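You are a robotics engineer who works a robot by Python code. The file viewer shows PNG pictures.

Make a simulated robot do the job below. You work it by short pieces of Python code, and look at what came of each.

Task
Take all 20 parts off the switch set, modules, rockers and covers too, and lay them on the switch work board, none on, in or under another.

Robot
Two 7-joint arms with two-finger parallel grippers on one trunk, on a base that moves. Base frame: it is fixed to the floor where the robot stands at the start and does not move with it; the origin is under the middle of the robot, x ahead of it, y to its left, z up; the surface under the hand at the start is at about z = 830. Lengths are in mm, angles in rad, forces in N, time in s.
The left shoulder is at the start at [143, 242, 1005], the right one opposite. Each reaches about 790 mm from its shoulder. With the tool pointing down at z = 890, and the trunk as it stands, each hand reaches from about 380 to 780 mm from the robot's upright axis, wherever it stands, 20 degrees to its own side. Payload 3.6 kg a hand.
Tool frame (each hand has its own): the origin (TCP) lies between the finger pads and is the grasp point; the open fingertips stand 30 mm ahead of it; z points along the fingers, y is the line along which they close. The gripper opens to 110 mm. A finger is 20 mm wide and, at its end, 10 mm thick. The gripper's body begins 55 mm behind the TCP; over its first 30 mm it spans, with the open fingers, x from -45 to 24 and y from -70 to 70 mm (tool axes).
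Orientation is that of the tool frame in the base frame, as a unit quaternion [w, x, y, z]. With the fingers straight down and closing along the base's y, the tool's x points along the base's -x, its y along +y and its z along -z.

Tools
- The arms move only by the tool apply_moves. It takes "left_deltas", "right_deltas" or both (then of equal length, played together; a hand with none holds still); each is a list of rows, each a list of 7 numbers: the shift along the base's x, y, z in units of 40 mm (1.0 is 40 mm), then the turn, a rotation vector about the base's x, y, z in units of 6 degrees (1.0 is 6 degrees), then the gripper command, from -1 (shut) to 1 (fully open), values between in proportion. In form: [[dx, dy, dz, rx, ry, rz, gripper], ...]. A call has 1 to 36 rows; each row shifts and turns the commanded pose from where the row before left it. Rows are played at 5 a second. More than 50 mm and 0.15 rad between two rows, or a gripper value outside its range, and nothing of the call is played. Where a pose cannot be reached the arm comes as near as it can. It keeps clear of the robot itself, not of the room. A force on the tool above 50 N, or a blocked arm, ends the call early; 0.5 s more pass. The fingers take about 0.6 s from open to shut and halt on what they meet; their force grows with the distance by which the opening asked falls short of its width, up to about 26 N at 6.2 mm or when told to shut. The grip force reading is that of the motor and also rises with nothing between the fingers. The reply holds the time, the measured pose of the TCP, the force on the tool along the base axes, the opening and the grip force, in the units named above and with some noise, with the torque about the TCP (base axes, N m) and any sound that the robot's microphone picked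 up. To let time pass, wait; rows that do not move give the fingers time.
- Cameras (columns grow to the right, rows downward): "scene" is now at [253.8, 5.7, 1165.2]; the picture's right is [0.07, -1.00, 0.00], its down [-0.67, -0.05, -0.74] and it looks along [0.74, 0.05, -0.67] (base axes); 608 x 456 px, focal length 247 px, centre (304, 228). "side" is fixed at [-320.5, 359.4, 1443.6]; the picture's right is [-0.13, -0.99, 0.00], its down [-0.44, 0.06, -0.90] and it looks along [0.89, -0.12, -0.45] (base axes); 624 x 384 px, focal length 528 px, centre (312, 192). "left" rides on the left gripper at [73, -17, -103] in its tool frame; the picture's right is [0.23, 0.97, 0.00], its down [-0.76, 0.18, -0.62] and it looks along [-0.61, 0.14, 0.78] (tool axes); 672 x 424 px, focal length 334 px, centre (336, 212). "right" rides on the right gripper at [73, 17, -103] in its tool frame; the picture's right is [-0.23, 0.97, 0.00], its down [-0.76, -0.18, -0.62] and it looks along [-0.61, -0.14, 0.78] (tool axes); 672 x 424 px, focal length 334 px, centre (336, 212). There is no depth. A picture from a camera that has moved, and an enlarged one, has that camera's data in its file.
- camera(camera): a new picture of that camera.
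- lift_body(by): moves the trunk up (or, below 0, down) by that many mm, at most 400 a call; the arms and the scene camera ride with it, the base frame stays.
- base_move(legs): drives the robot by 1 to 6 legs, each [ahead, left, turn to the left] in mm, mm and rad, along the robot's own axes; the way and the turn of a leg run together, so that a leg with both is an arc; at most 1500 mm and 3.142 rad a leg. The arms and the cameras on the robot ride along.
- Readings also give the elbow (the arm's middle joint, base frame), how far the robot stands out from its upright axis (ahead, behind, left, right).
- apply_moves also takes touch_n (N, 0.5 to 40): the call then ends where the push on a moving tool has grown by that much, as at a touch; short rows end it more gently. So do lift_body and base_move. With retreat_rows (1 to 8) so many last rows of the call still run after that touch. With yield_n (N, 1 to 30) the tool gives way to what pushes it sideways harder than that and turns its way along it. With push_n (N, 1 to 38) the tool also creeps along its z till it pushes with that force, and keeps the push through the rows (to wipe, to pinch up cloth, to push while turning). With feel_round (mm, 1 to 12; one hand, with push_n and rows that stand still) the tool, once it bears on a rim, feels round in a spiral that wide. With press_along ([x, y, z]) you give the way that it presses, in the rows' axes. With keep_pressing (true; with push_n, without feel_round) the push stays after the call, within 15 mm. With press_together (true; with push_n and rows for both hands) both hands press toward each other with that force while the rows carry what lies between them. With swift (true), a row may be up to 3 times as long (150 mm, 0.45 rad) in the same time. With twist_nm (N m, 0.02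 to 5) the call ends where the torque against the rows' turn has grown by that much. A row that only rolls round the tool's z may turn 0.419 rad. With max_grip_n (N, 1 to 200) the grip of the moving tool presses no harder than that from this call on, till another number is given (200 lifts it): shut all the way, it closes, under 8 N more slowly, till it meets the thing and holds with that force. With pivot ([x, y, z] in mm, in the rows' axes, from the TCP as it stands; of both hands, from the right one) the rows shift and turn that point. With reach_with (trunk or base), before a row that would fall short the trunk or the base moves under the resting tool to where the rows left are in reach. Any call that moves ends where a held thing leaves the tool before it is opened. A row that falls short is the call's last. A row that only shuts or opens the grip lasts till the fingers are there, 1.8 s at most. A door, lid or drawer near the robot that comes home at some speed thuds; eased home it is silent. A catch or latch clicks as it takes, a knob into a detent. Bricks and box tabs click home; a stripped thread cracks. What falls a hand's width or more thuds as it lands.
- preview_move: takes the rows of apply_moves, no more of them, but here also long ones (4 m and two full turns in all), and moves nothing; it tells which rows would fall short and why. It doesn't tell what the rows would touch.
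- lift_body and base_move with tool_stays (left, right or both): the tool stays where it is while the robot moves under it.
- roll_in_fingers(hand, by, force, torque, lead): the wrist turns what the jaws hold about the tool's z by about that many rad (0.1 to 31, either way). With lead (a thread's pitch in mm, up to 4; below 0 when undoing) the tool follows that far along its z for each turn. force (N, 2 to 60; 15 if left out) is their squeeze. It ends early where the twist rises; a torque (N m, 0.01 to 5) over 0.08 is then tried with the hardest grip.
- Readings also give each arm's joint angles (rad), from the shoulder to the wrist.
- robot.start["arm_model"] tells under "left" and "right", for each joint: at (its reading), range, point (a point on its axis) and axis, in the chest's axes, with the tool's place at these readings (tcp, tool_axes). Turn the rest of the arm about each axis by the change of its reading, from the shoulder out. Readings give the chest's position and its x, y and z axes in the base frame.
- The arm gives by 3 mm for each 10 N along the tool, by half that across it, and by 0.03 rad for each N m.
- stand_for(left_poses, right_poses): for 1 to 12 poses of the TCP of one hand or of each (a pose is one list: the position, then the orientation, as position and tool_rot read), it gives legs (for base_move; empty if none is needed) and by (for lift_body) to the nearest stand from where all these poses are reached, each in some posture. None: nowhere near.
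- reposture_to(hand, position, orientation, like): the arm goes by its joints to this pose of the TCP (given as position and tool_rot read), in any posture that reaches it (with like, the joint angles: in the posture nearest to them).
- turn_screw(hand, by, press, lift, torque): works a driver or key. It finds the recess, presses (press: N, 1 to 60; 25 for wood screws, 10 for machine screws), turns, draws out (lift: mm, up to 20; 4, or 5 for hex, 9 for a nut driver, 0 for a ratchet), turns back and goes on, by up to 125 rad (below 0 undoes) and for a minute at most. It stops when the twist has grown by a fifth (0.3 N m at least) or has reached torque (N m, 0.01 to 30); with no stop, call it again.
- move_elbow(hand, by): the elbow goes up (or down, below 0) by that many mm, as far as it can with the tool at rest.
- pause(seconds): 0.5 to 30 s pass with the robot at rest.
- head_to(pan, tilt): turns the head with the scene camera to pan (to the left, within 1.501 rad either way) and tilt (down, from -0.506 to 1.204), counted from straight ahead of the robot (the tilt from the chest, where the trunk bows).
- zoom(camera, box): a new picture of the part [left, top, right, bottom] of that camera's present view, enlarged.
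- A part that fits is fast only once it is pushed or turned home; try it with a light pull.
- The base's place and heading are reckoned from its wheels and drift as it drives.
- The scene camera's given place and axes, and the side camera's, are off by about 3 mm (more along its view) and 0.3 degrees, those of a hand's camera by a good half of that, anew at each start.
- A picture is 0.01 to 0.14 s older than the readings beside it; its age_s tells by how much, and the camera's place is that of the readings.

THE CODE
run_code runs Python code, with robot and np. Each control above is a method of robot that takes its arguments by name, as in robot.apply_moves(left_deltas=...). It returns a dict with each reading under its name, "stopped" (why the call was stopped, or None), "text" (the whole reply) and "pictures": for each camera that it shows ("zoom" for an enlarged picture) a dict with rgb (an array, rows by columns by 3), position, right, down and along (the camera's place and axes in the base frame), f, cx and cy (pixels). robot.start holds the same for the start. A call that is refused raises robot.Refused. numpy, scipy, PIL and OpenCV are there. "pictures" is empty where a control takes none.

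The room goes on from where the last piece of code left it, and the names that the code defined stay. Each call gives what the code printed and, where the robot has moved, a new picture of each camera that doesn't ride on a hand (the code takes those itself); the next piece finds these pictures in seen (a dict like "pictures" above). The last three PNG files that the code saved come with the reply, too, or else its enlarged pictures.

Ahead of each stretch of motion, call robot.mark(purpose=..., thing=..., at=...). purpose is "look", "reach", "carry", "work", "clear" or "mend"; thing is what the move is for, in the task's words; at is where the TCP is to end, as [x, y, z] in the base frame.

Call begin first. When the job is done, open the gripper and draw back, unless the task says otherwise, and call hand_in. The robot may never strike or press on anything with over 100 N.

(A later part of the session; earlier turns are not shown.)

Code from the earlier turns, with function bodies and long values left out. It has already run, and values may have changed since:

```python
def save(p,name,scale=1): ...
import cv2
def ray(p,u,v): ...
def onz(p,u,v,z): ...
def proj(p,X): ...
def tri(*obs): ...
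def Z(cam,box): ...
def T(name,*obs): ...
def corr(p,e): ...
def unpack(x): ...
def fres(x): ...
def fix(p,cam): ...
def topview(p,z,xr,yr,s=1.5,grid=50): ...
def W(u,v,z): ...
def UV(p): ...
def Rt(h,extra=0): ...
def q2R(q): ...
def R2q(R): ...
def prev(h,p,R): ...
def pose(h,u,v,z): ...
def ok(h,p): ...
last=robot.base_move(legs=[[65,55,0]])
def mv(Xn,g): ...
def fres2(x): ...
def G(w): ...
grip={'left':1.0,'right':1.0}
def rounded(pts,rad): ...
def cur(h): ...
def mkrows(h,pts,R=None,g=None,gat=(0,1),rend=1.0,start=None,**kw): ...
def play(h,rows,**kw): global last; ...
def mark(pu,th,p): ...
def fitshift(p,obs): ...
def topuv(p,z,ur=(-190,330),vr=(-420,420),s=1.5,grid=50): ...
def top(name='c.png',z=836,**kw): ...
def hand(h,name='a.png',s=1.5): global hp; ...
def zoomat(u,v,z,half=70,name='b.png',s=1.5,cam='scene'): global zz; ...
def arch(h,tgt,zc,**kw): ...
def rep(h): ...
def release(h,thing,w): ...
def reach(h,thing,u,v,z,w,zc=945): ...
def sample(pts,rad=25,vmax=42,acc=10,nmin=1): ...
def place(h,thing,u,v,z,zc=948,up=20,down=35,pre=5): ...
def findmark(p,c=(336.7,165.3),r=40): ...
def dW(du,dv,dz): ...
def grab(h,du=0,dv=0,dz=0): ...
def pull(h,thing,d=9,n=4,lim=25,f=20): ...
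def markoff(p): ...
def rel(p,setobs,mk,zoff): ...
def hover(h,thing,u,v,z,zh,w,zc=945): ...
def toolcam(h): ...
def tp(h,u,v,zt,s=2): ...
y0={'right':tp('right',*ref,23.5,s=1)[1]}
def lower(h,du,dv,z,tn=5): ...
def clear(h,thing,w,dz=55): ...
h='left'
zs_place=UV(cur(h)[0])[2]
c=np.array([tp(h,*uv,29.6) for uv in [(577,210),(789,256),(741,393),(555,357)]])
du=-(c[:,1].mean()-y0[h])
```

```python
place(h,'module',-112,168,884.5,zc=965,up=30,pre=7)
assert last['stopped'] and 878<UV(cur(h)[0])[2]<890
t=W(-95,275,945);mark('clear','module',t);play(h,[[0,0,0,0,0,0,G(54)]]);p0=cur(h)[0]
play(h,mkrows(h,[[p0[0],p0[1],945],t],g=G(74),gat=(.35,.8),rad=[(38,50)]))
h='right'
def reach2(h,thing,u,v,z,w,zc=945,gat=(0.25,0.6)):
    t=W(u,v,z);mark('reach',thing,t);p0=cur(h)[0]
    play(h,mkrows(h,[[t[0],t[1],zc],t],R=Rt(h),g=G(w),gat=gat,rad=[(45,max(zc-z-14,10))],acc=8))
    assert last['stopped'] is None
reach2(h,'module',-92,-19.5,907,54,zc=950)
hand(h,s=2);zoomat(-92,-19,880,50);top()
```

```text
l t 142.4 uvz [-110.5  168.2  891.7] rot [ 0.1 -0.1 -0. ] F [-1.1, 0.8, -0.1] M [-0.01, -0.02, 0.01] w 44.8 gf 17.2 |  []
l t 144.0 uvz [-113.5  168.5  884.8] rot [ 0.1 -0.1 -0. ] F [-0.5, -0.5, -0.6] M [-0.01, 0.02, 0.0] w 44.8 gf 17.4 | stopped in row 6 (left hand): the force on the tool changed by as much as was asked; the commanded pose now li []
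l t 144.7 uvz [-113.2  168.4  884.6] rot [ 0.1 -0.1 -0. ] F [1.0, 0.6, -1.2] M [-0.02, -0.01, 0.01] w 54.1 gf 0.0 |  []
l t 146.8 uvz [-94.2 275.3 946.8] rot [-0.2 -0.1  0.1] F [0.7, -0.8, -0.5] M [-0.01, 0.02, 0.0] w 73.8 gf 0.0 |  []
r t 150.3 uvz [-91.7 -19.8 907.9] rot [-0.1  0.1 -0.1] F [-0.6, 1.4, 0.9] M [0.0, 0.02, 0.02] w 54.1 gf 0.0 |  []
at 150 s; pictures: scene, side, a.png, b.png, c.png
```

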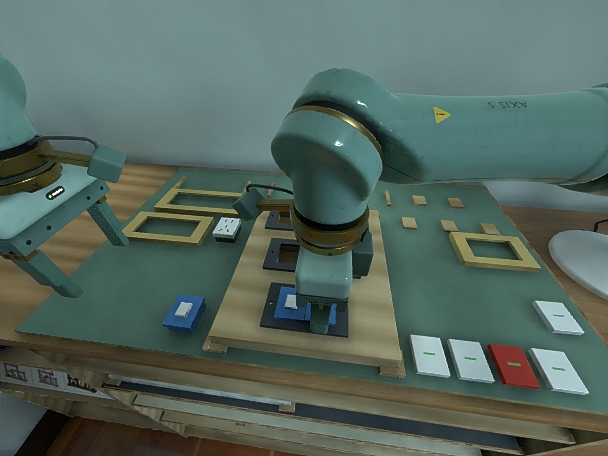

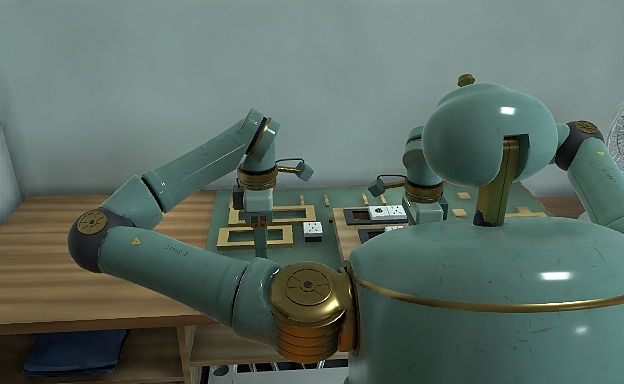

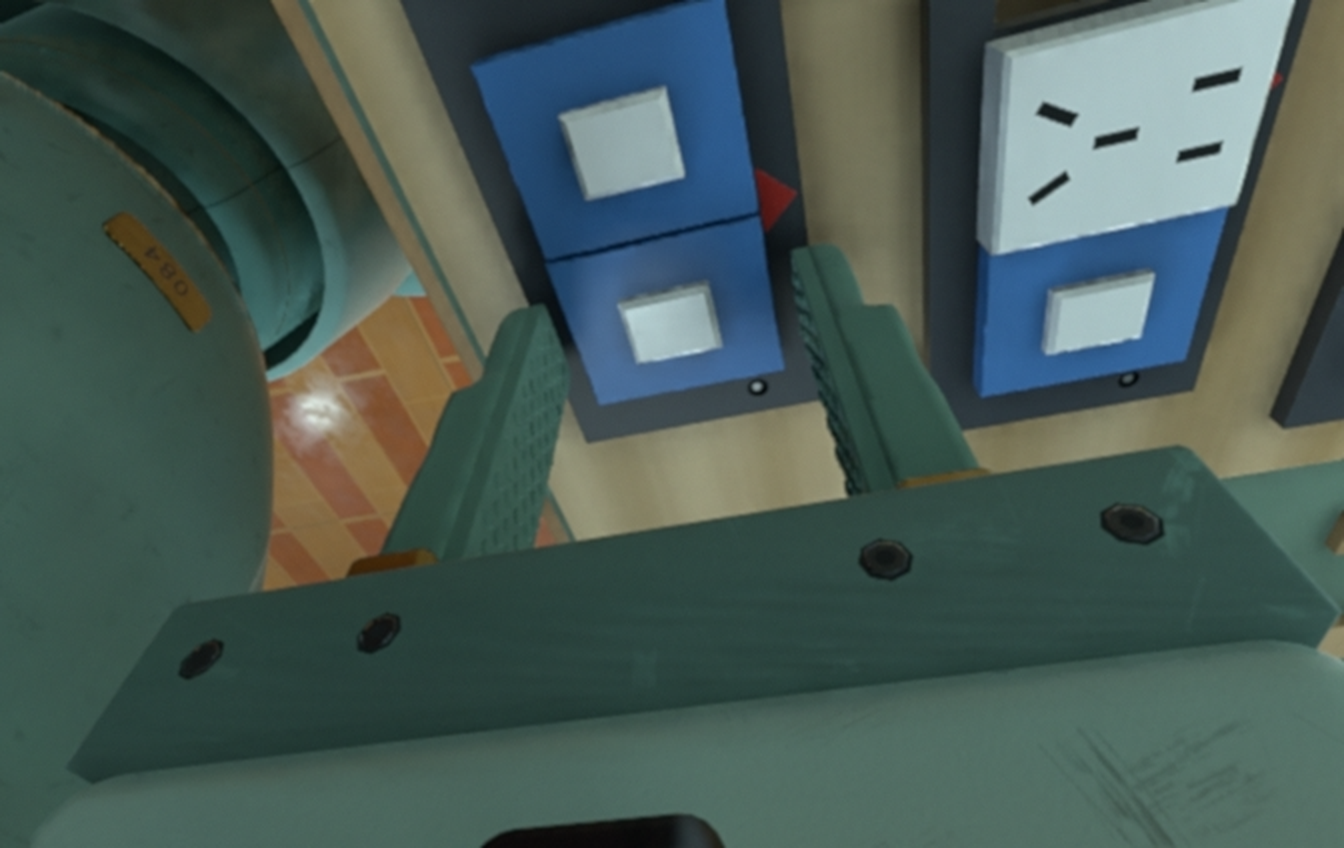

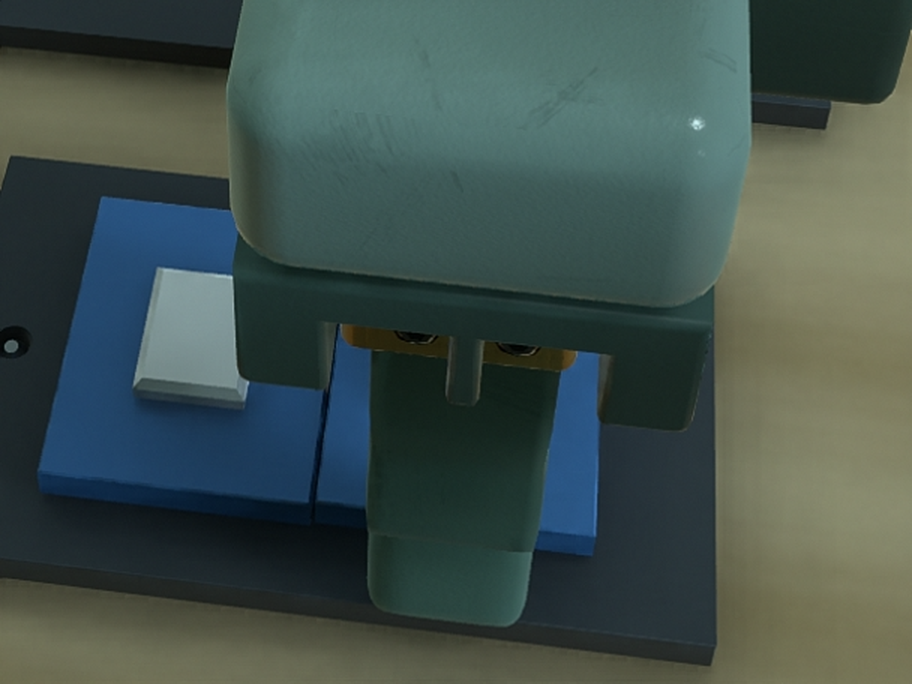

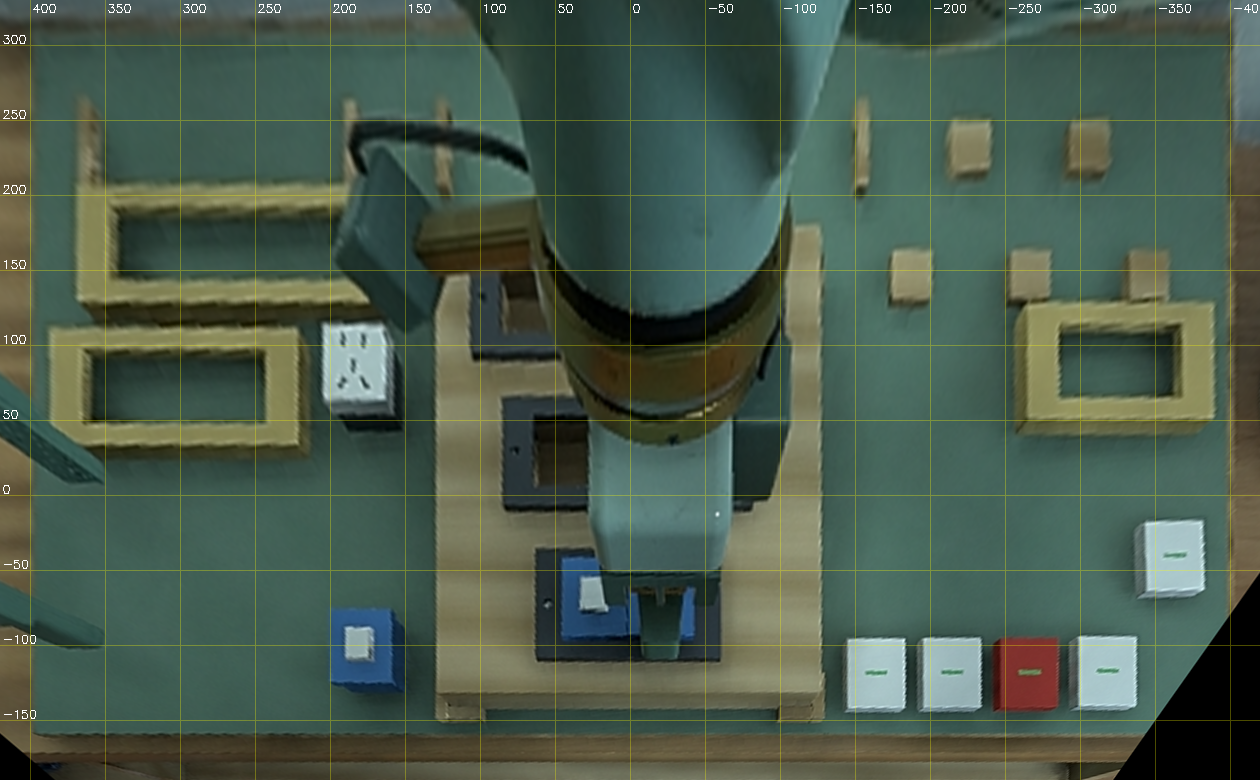

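```python
def modoff(h,kind):
    p=robot.camera(camera=h)['pictures'][h];im=cv2.GaussianBlur(np.asarray(p['rgb']).astype(np.float32),(3,3),0)
    zt=UV(cur(h)[0])[2]-(880.3 if kind=='blue' else 884);tc=toolcam(h);ys=np.arange(-30,30,.1);out=[]
    for x in (-6,-2,2,6,10,14):
        uv=np.array([proj(tc,[x,y,zt]) for y in ys]).astype(np.float32)-.5
        c=cv2.remap(im,uv[None,:,0],uv[None,:,1],cv2.INTER_LINEAR)[0];b=c[:,2]
        e=[]
        for s in(-1,1):
            ins=np.median(b[(s*ys>15)&(s*ys<19)]);o=np.min(b[(s*ys>19)&(s*ys<29)]);th=(ins+o)/2
            yy=s*ys[(s*ys>17)&(b<th)];e.append(s*yy.min())
        out.append(e)
    out=np.array(out);d=(np.median(out.mean(1))-y0[h])*(1 if h=='right' else -1)
    print('du',round(d,2),'width',np.median(out[:,1]-out[:,0]).round(1));return d
def takemod(h,kind,z):
    du=modoff(h,kind);assert abs(du)<3
    dz=z-cur(h)[0][2]
    if dz<-1: play(h,[[*dW(du*.7,0,dz*.6),0,0,0,grip[h]],[*dW(0,0,dz*.4),0,0,0,grip[h]]],touch_n=3);grab(h)
    else: grab(h,du=du*.7)
    assert 44<last[h+'_grip_width']<47.5
    zg=cur(h)[0][2];pull(h,'module',d=9);return zg
zg=takemod(h,'blue',905.8)
hand(h);zoomat(-92,0,880,65)
```

```text
du -0.6 width 45.1
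r t 150.9 uvz [-93.  -19.1 907.2] rot [-0.1  0.1 -0.3] F [0.3, 0.1, 0.4] M [0.02, 0.02, 0.01] w 54.1 gf 0.1 |  []
r t 152.1 uvz [-92.7 -19.  906.8] rot [-0.1  0.1 -0.3] F [2.1, 0.1, 0.9] M [0.01, -0.04, 0.04] w 45.8 gf 6.9 |  []
r t 153.5 uvz [-92.3 -19.8 914.6] rot [ 0.2 -0.2 -0.2] F [1.2, 2.6, -1.6] M [0.13, -0.05, -0.02] w 45.3 gf 17.4 |  []
at 154 s; pictures: scene, side, a.png, b.png
```

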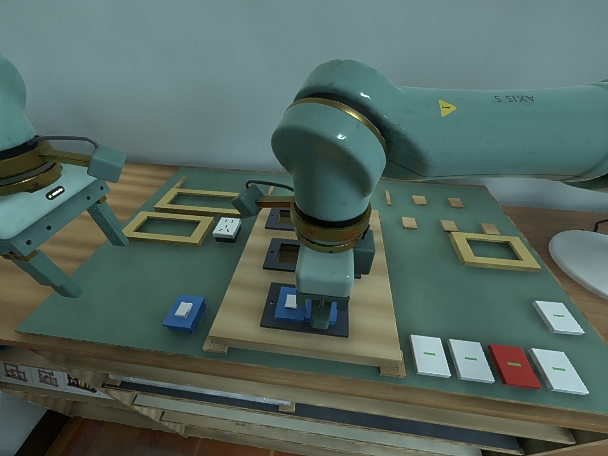

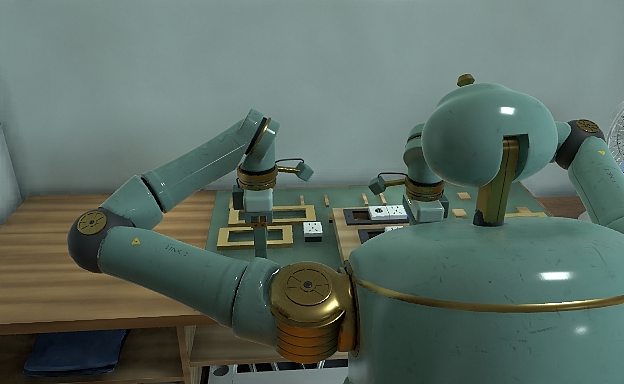

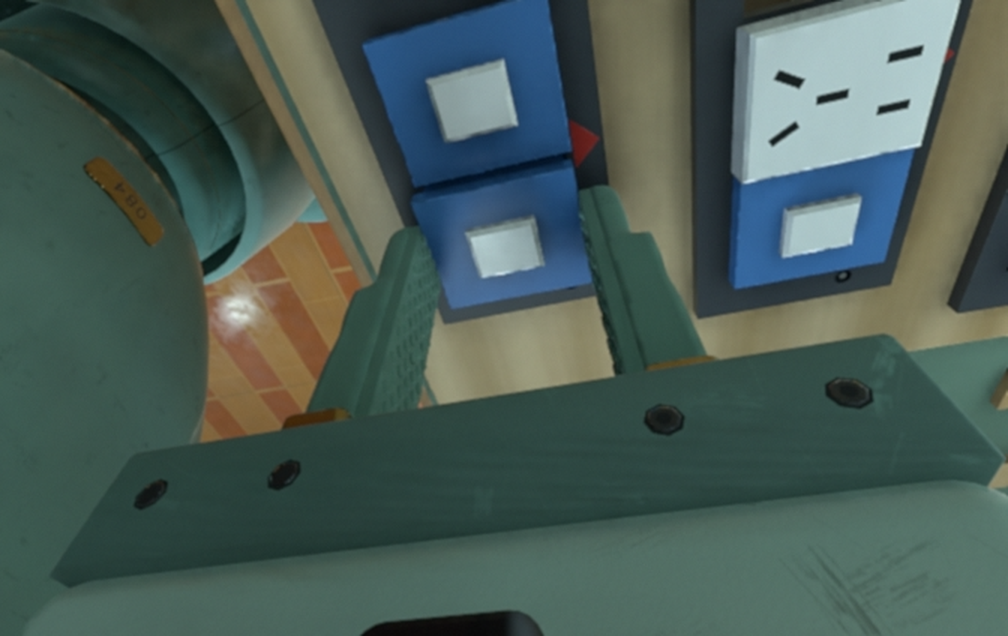

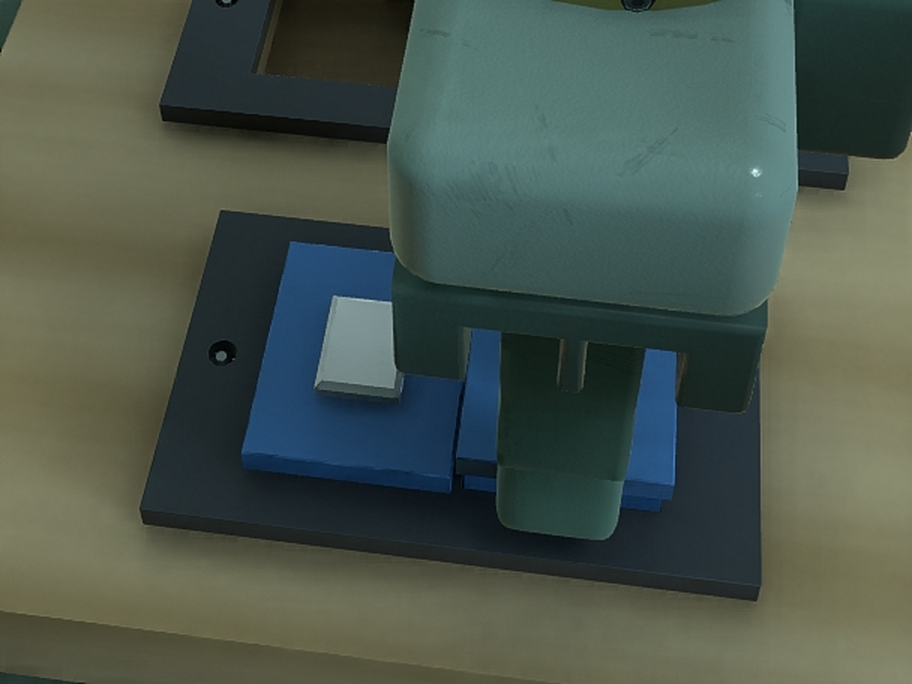

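```python
def putmod(h,u,v,z):
    place(h,'module',u,v,z,zc=966,up=28,down=40,pre=6)
    assert last['stopped'] and abs(cur(h)[0][2]-z)<4 and last[h+'_grip_width']>43
    release(h,'module',54)
putmod(h,-62,-305,885)
reach(h,'module',-92,19.5,906,54,zc=948)
zg=takemod(h,'blue',905.6)
hand(h);zoomat(-92,0,880,65)
```

```text
r t 156.8 uvz [ -61.5 -305.7  891.1] rot [-0.2 -0.1  0.3] F [-0.5, -0.5, -0.1] M [-0.03, 0.02, 0.0] w 45.3 gf 17.7 |  []
r t 158.1 uvz [ -62.8 -305.4  887.5] rot [-0.2 -0.1  0.3] F [0.5, -0.4, 1.6] M [-0.01, 0.08, 0.03] w 45.3 gf 17.4 | stopped in row 4 (right hand): the force on the tool changed by as much as was asked; the commanded pose now l []
r t 158.8 uvz [ -62.6 -305.3  887.3] rot [-0.2  0.3  0.2] F [-0.7, -0.8, 0.4] M [-0.01, -0.01, 0.01] w 54.2 gf 0.0 |  []
r t 162.4 uvz [-91.8  20.5 905.2] rot [-0.2 -0.1 -0.3] F [0.3, -0.7, -0.3] M [0.01, -0.01, 0.02] w 54.2 gf 0.2 |  []
du -0.67 width 44.6
r t 163.9 uvz [-92.1  20.9 905.7] rot [-0.1  0.1 -0.3] F [-1.9, -1.3, 1.9] M [-0.02, -0.01, 0.02] w 45.7 gf 6.8 |  []
r t 165.2 uvz [-92.5  20.4 914.1] rot [-0.2  0.3 -0.3] F [-1.7, 0.1, -1.3] M [0.0, 0.06, 0.03] w 45.0 gf 17.7 |  ['heard: pop']
at 165 s; pictures: scene, side, a.png, b.png
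```

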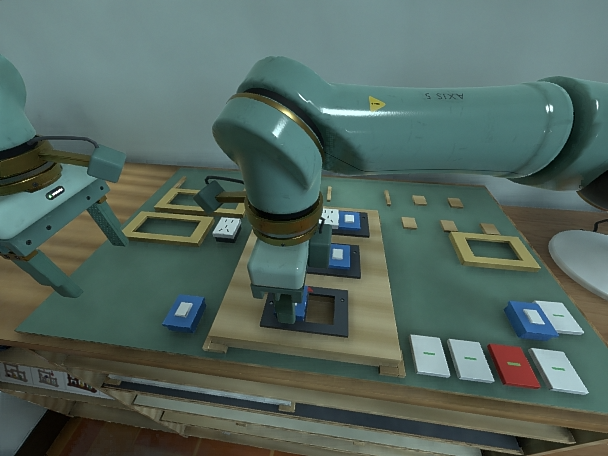

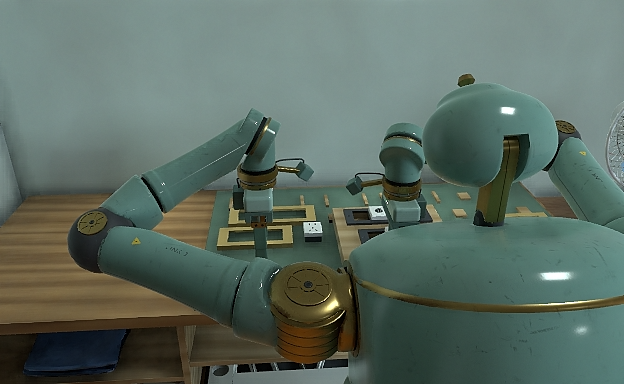

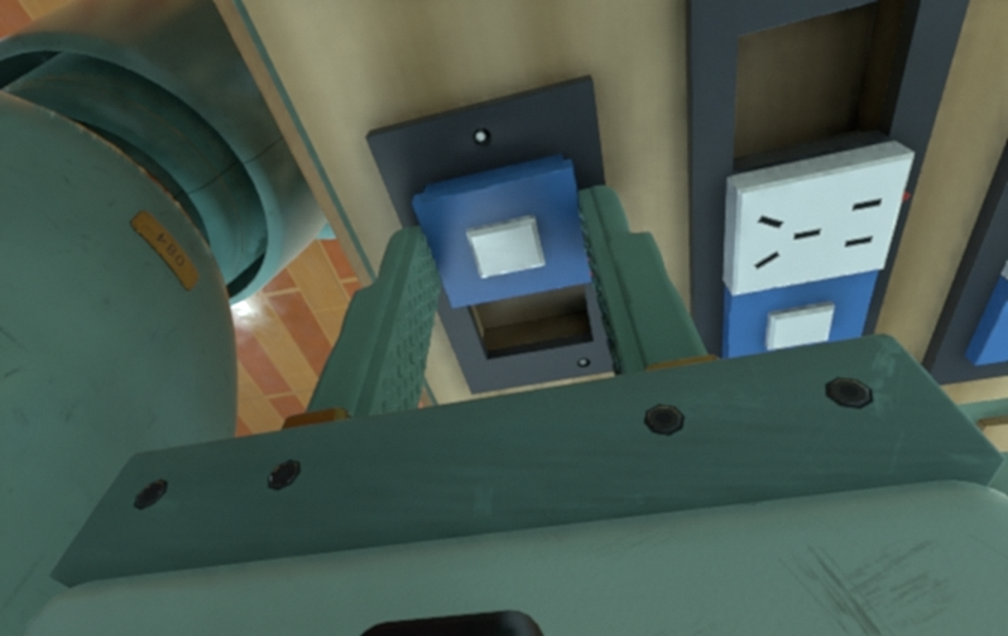

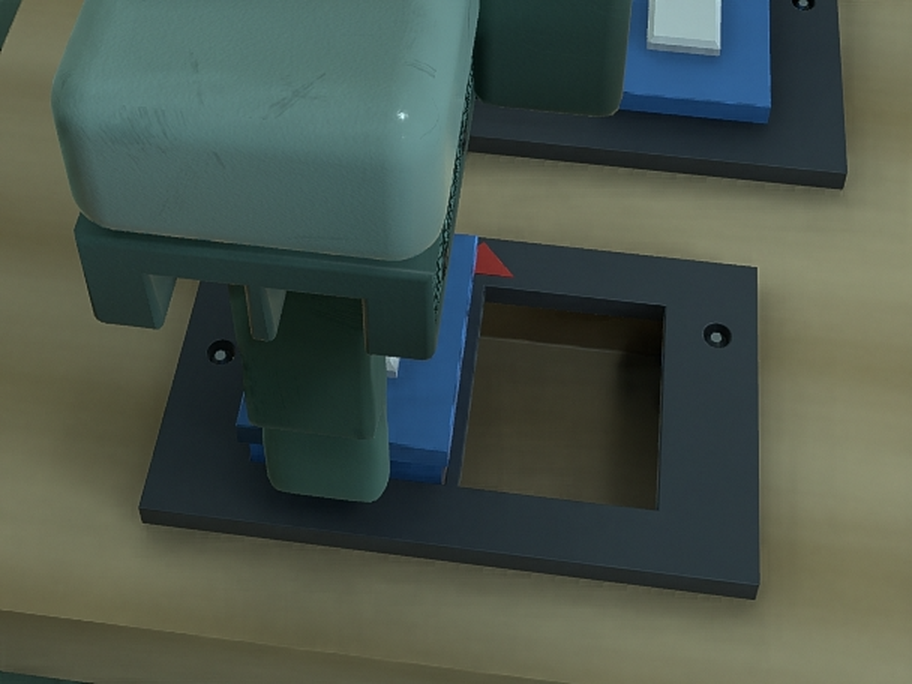

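```python
putmod(h,-62,-256,886.5)
reach(h,'module',-0.3,-39.3,906,54,zc=948)
zg=takemod(h,'blue',905.6)
hand(h);zoomat(0,-20,880,65)
```

```text
r t 168.5 uvz [ -61.  -255.6  893.5] rot [ 0.3 -0.2  0.2] F [0.3, 0.3, -0.1] M [0.0, 0.0, -0.01] w 45.0 gf 17.9 |  []
r t 169.8 uvz [ -59.9 -255.8  888.2] rot [ 0.3 -0.2  0.2] F [-1.3, 1.2, 1.5] M [-0.01, 0.06, -0.04] w 45.0 gf 18.5 | stopped in row 4 (right hand): the force on the tool changed by as much as was asked; the commanded pose now l []
r t 170.6 uvz [ -60.1 -255.8  888.4] rot [ 0.2 -0.4  0.2] F [0.4, 0.1, 0.6] M [-0.02, 0.02, -0.03] w 53.9 gf 0.0 |  []
r t 173.8 uvz [ -0.9 -40.1 906. ] rot [ 0.1 -0.1  0.2] F [-0.2, 0.4, 0.5] M [0.0, -0.05, -0.04] w 53.9 gf 0.1 |  []
du 0.6 width 45.4
r t 175.5 uvz [ -0.4 -39.7 906. ] rot [ 0.2 -0.   0.2] F [-0.7, -0.1, -0.2] M [0.01, -0.03, -0.02] w 45.7 gf 7.2 |  []
r t 176.9 uvz [ -0.6 -38.8 913.8] rot [ 0.2 -0.   0.2] F [0.3, 1.6, -0.9] M [0.06, -0.01, 0.0] w 44.9 gf 17.3 |  []
at 177 s; pictures: scene, side, a.png, b.png
```

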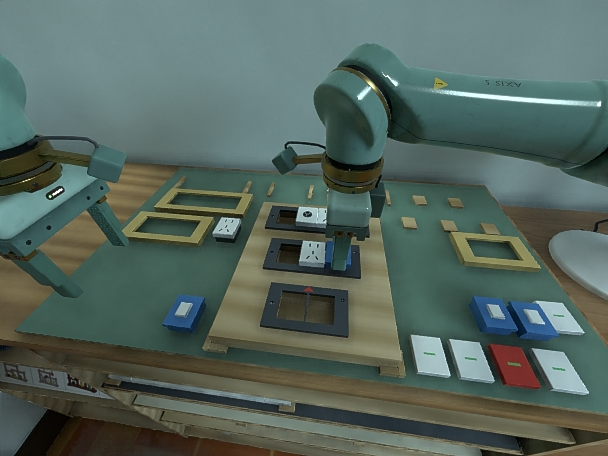

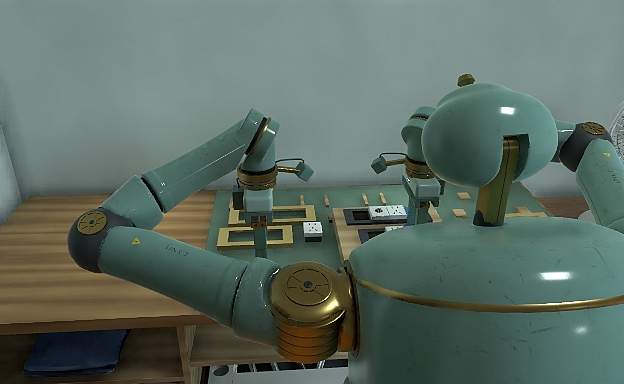

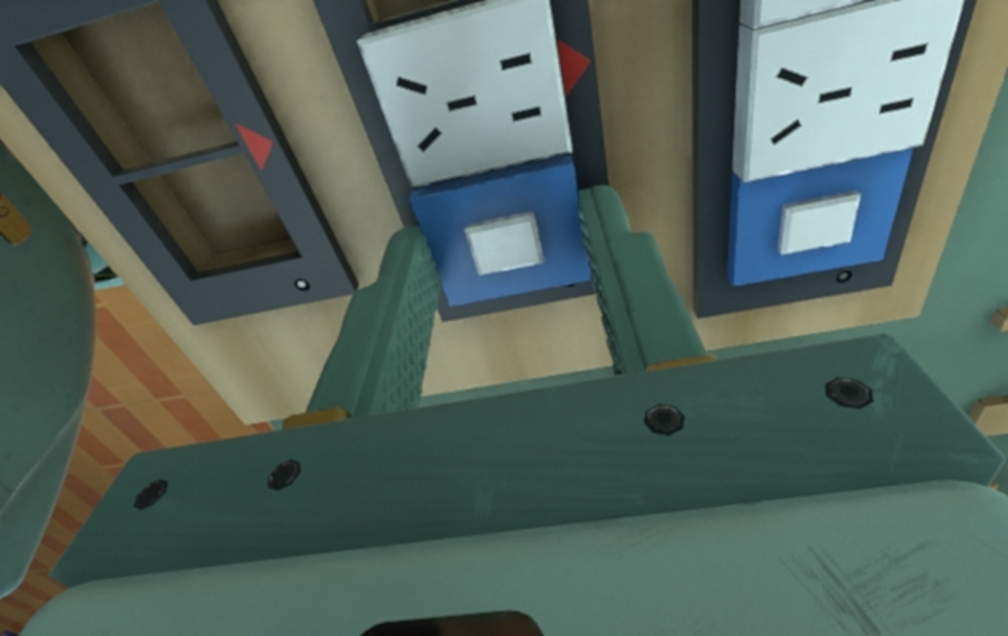

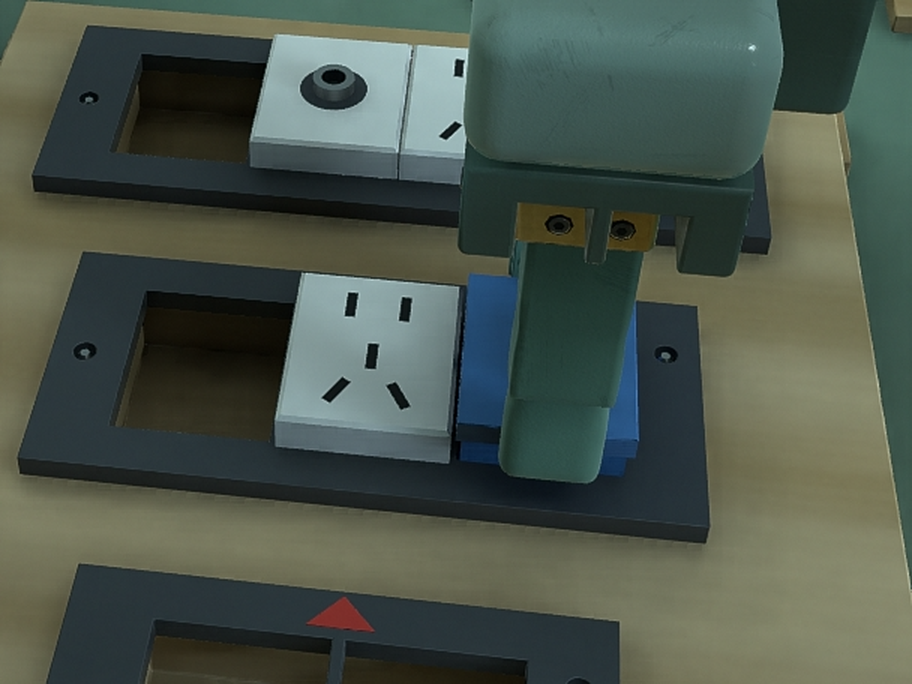

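```python
putmod(h,-62,-207,887)
reach(h,'module',91.5,-58.5,906,54,zc=948)
zg=takemod(h,'blue',905.6)
hand(h);zoomat(92,-20,880,65)
```

```text
r t 179.7 uvz [ -63.7 -207.8  893.3] rot [-0.4  0.1 -0.2] F [-1.3, 0.4, -0.7] M [-0.02, 0.01, 0.0] w 44.9 gf 17.8 |  []
r t 181.4 uvz [ -64.4 -206.6  886.5] rot [-0.4  0.1 -0.2] F [0.1, 1.0, 0.1] M [0.0, -0.01, 0.02] w 44.9 gf 17.9 | stopped in row 6 (right hand): the force on the tool changed by as much as was asked; the commanded pose now l []
r t 182.1 uvz [ -64.  -209.1  887.1] rot [-0.3  0.2 -0.2] F [-0.6, -0.6, -0.1] M [0.02, -0.01, 0.02] w 53.8 gf 0.1 |  []
r t 185.2 uvz [ 93.4 -58.1 903.6] rot [ 0.1  0.1 -0.3] F [-0.2, 0.1, 0.6] M [-0.02, 0.0, 0.02] w 53.8 gf 0.0 |  []
du -1.35 width 44.4
r t 186.8 uvz [ 91.4 -57.5 904.8] rot [ 0.1 -0.1 -0.2] F [-2.8, -0.3, -0.4] M [0.02, 0.18, 0.04] w 45.4 gf 6.6 |  []
r t 188.2 uvz [ 91.4 -56.9 914.5] rot [ 0.2 -0.  -0.2] F [-1.6, -0.7, -0.5] M [-0.01, 0.1, -0.06] w 45.0 gf 17.3 |  ['heard: pop']
at 188 s; pictures: scene, side, a.png, b.png
```

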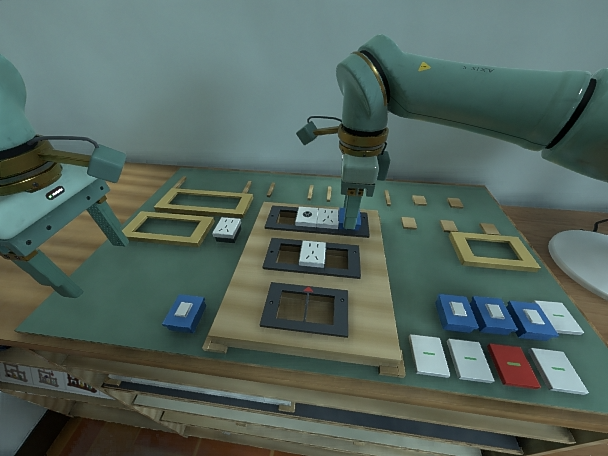

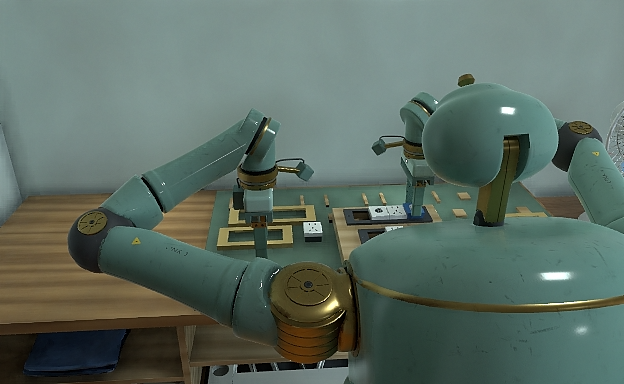

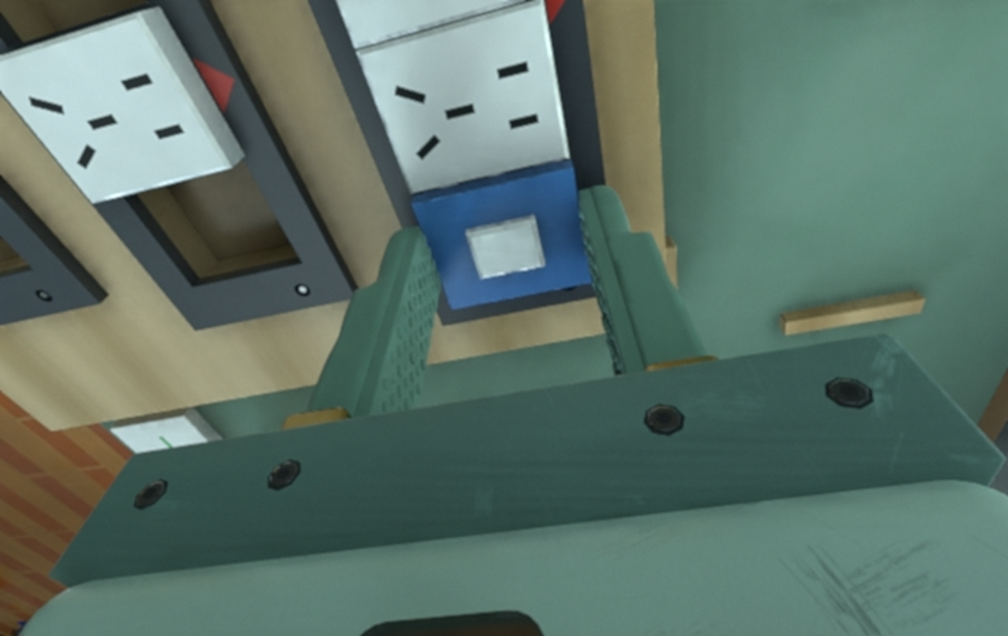

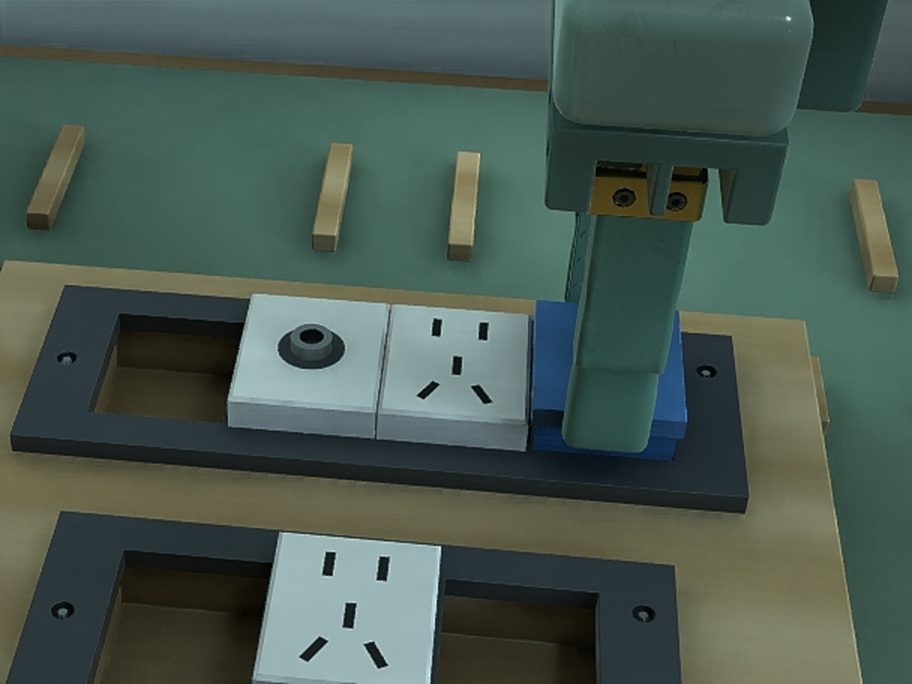

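```python
putmod(h,-62,-157,886.5)
reach(h,'module',-0.3,0,908.5,54,zc=946)
zg=takemod(h,'white',908.5)
hand(h);zoomat(0,0,880,65)
```

```text
r t 190.9 uvz [ -61.3 -157.6  892.3] rot [0.  0.  0.4] F [-0.4, -0.2, -0.4] M [0.01, 0.03, 0.05] w 45.0 gf 17.4 |  []
r t 192.3 uvz [ -61.9 -157.3  887.6] rot [0.  0.  0.4] F [0.5, 0.5, -0.1] M [0.01, -0.01, 0.05] w 45.0 gf 17.4 | stopped in row 5 (right hand): the force on the tool changed by as much as was asked; the commanded pose now l []
r t 193.0 uvz [ -61.6 -157.3  887.4] rot [0.  0.  0.4] F [-0.4, -1.2, 0.5] M [0.01, 0.01, 0.02] w 54.1 gf 0.0 |  []
r t 195.8 uvz [ -1.   -0.4 908.4] rot [-0.2 -0.3 -0.3] F [0.4, 0.2, 1.0] M [0.0, 0.01, -0.05] w 54.1 gf 0.0 |  []
du 0.4 width 44.4
r t 197.4 uvz [ -0.9  -0.2 907.9] rot [-0.1 -0.1 -0.1] F [-2.8, -0.8, -0.6] M [-0.01, 0.01, 0.0] w 45.7 gf 6.8 |  []
r t 198.7 uvz [ -0.   -0.  915.5] rot [ 0.2  0.2 -0.1] F [-0.6, 2.0, -1.2] M [0.13, 0.07, 0.01] w 45.0 gf 17.6 |  ['heard: pop']
at 199 s; pictures: scene, side, a.png, b.png
```

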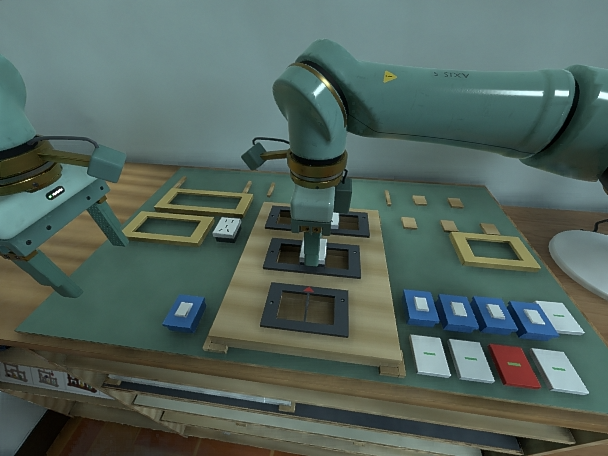

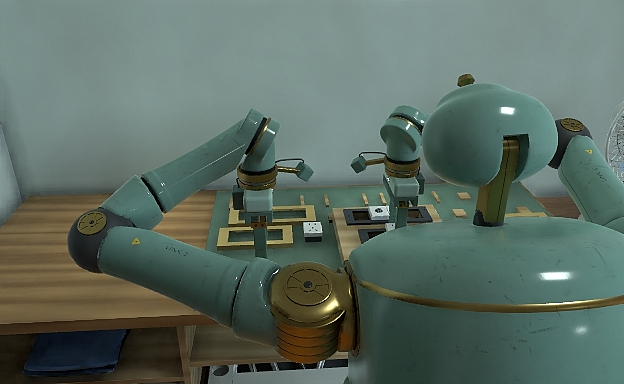

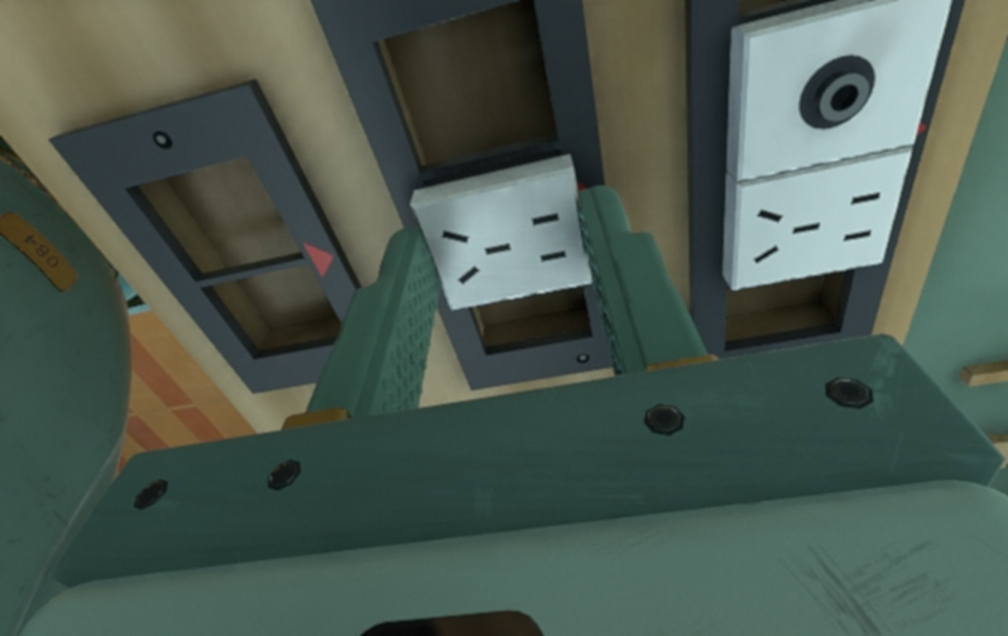

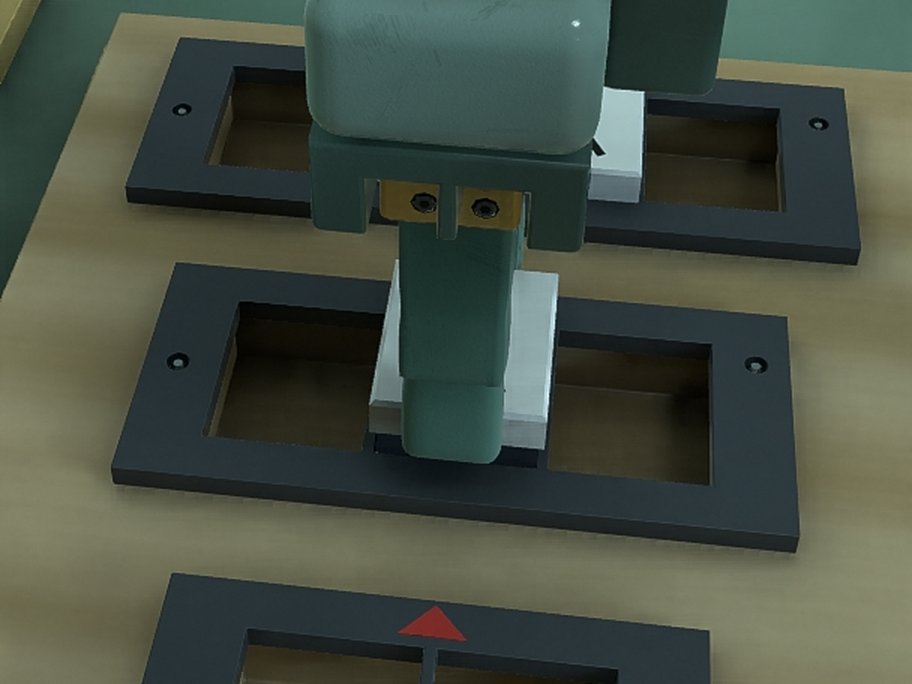

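```python
putmod(h,6,-275,890)
reach(h,'module',91.3,-19.5,908.5,54,zc=948)
zg=takemod(h,'white',908.5)
hand(h);zoomat(92,0,880,65)
```

```text
r t 202.0 uvz [   7.7 -274.6  897.4] rot [-0.3 -0.2 -0.2] F [-0.1, 0.5, -0.7] M [0.0, -0.01, 0.02] w 45.0 gf 17.6 |  []
r t 203.7 uvz [   5.3 -275.8  889.8] rot [-0.3 -0.2 -0.2] F [-0.2, -0.8, -0.5] M [0.0, -0.04, 0.01] w 45.0 gf 17.6 | stopped in row 6 (right hand): the force on the tool changed by as much as was asked; the commanded pose now l []
r t 204.2 uvz [   6.4 -276.3  889.9] rot [-0.2 -0.1 -0.2] F [-1.0, -0.2, 0.0] M [-0.04, -0.02, 0.02] w 54.1 gf 0.1 |  []
r t 207.5 uvz [ 90.7 -18.6 908.8] rot [ 0.   0.  -0.1] F [0.7, 0.3, -0.3] M [0.01, 0.0, 0.0] w 54.1 gf 0.0 |  []
du 0.95 width 44.9
r t 209.1 uvz [ 91.6 -18.7 908.2] rot [ 0.   0.  -0.1] F [1.4, -0.8, 2.3] M [0.02, -0.01, 0.02] w 45.6 gf 6.8 |  []
r t 210.5 uvz [ 90.7 -17.5 916.6] rot [ 0.   0.  -0.1] F [-0.5, -0.5, 0.7] M [-0.04, -0.01, -0.04] w 45.3 gf 17.5 |  ['heard: pop']
at 211 s; pictures: scene, side, a.png, b.png
```

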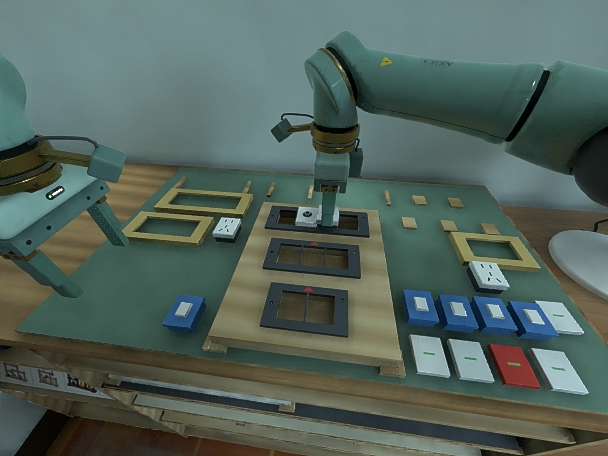

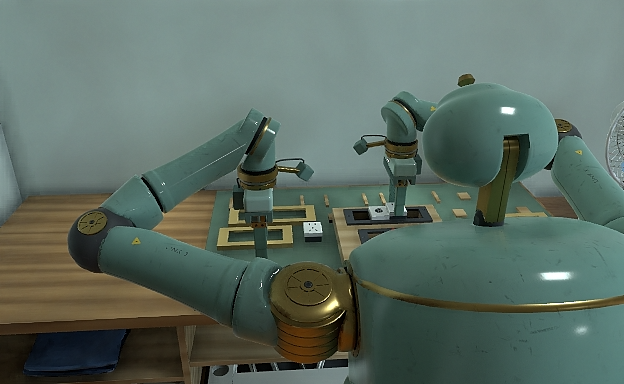

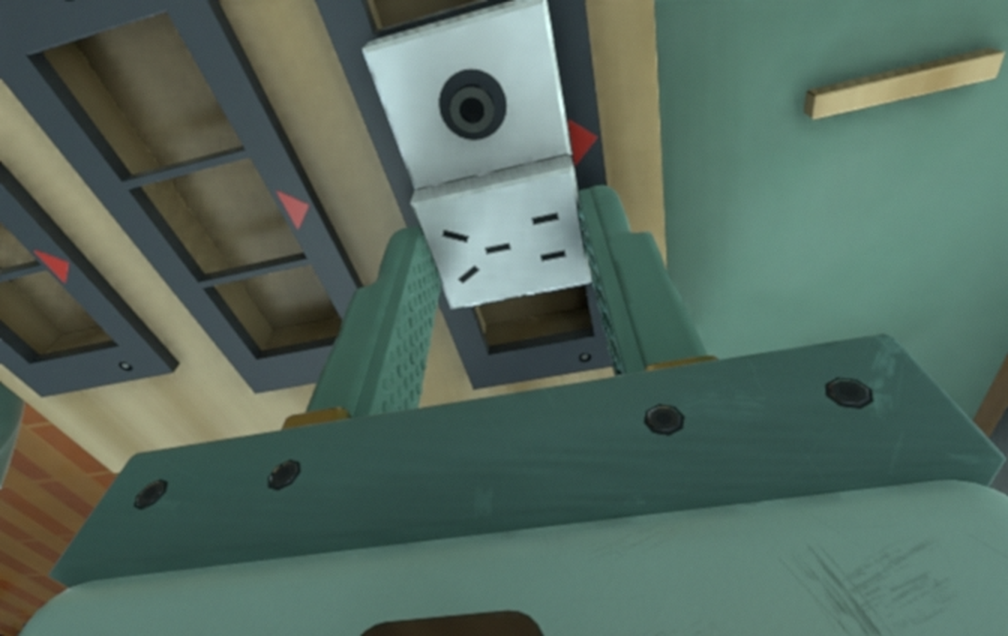

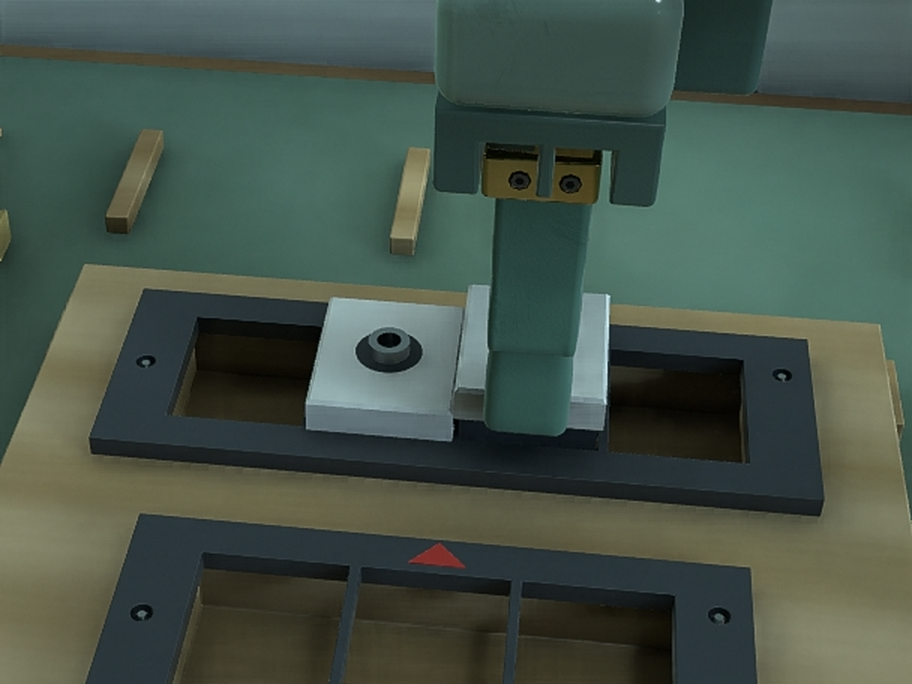

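```python
putmod(h,6,-218,890)
pv=robot.preview_move(right_deltas=arch(h,W(91.3,19.5,908.5),950)+[[0,0,1.3,0,0,0,0]])['text'];print(pv);assert 'every row' in pv
reach(h,'module',91.3,19.5,908.5,54,zc=950)
zg=takemod(h,'white',908.5)
hand(h);zoomat(92,0,880,65)
```

```text
r t 213.4 uvz [   5.8 -219.3  897. ] rot [ 0.   0.  -0.1] F [0.3, -0.2, -0.2] M [0.01, -0.02, -0.02] w 45.3 gf 17.8 |  []
r t 215.0 uvz [   6.3 -218.3  890.3] rot [ 0.   0.  -0.1] F [0.2, 0.9, -0.5] M [-0.03, -0.03, 0.03] w 45.3 gf 17.8 | stopped in row 5 (right hand): the force on the tool changed by as much as was asked; the commanded pose now l []
r t 215.6 uvz [   6.6 -218.4  889.9] rot [0.  0.  0.4] F [0.6, -0.7, 0.1] M [-0.01, -0.02, 0.0] w 54.1 gf 0.1 |  []
every row is in reach
r t 218.9 uvz [ 92.5  20.3 907.2] rot [ 0.1 -0.1 -0.2] F [1.4, -0.4, 0.5] M [0.01, -0.02, 0.02] w 54.1 gf 0.0 |  []
du 0.13 width 44.1
r t 220.5 uvz [ 92.6  19.1 908.4] rot [ 0.   0.  -0.1] F [-1.4, -0.4, 0.5] M [0.01, 0.06, 0.0] w 45.8 gf 6.3 |  ['heard: pop']
r t 221.9 uvz [ 90.9  19.3 917.1] rot [ 0.   0.  -0.1] F [-0.1, -0.4, -0.7] M [0.02, 0.02, 0.0] w 45.2 gf 18.0 |  ['heard: snap, pop']
at 222 s; pictures: scene, side, a.png, b.png
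```

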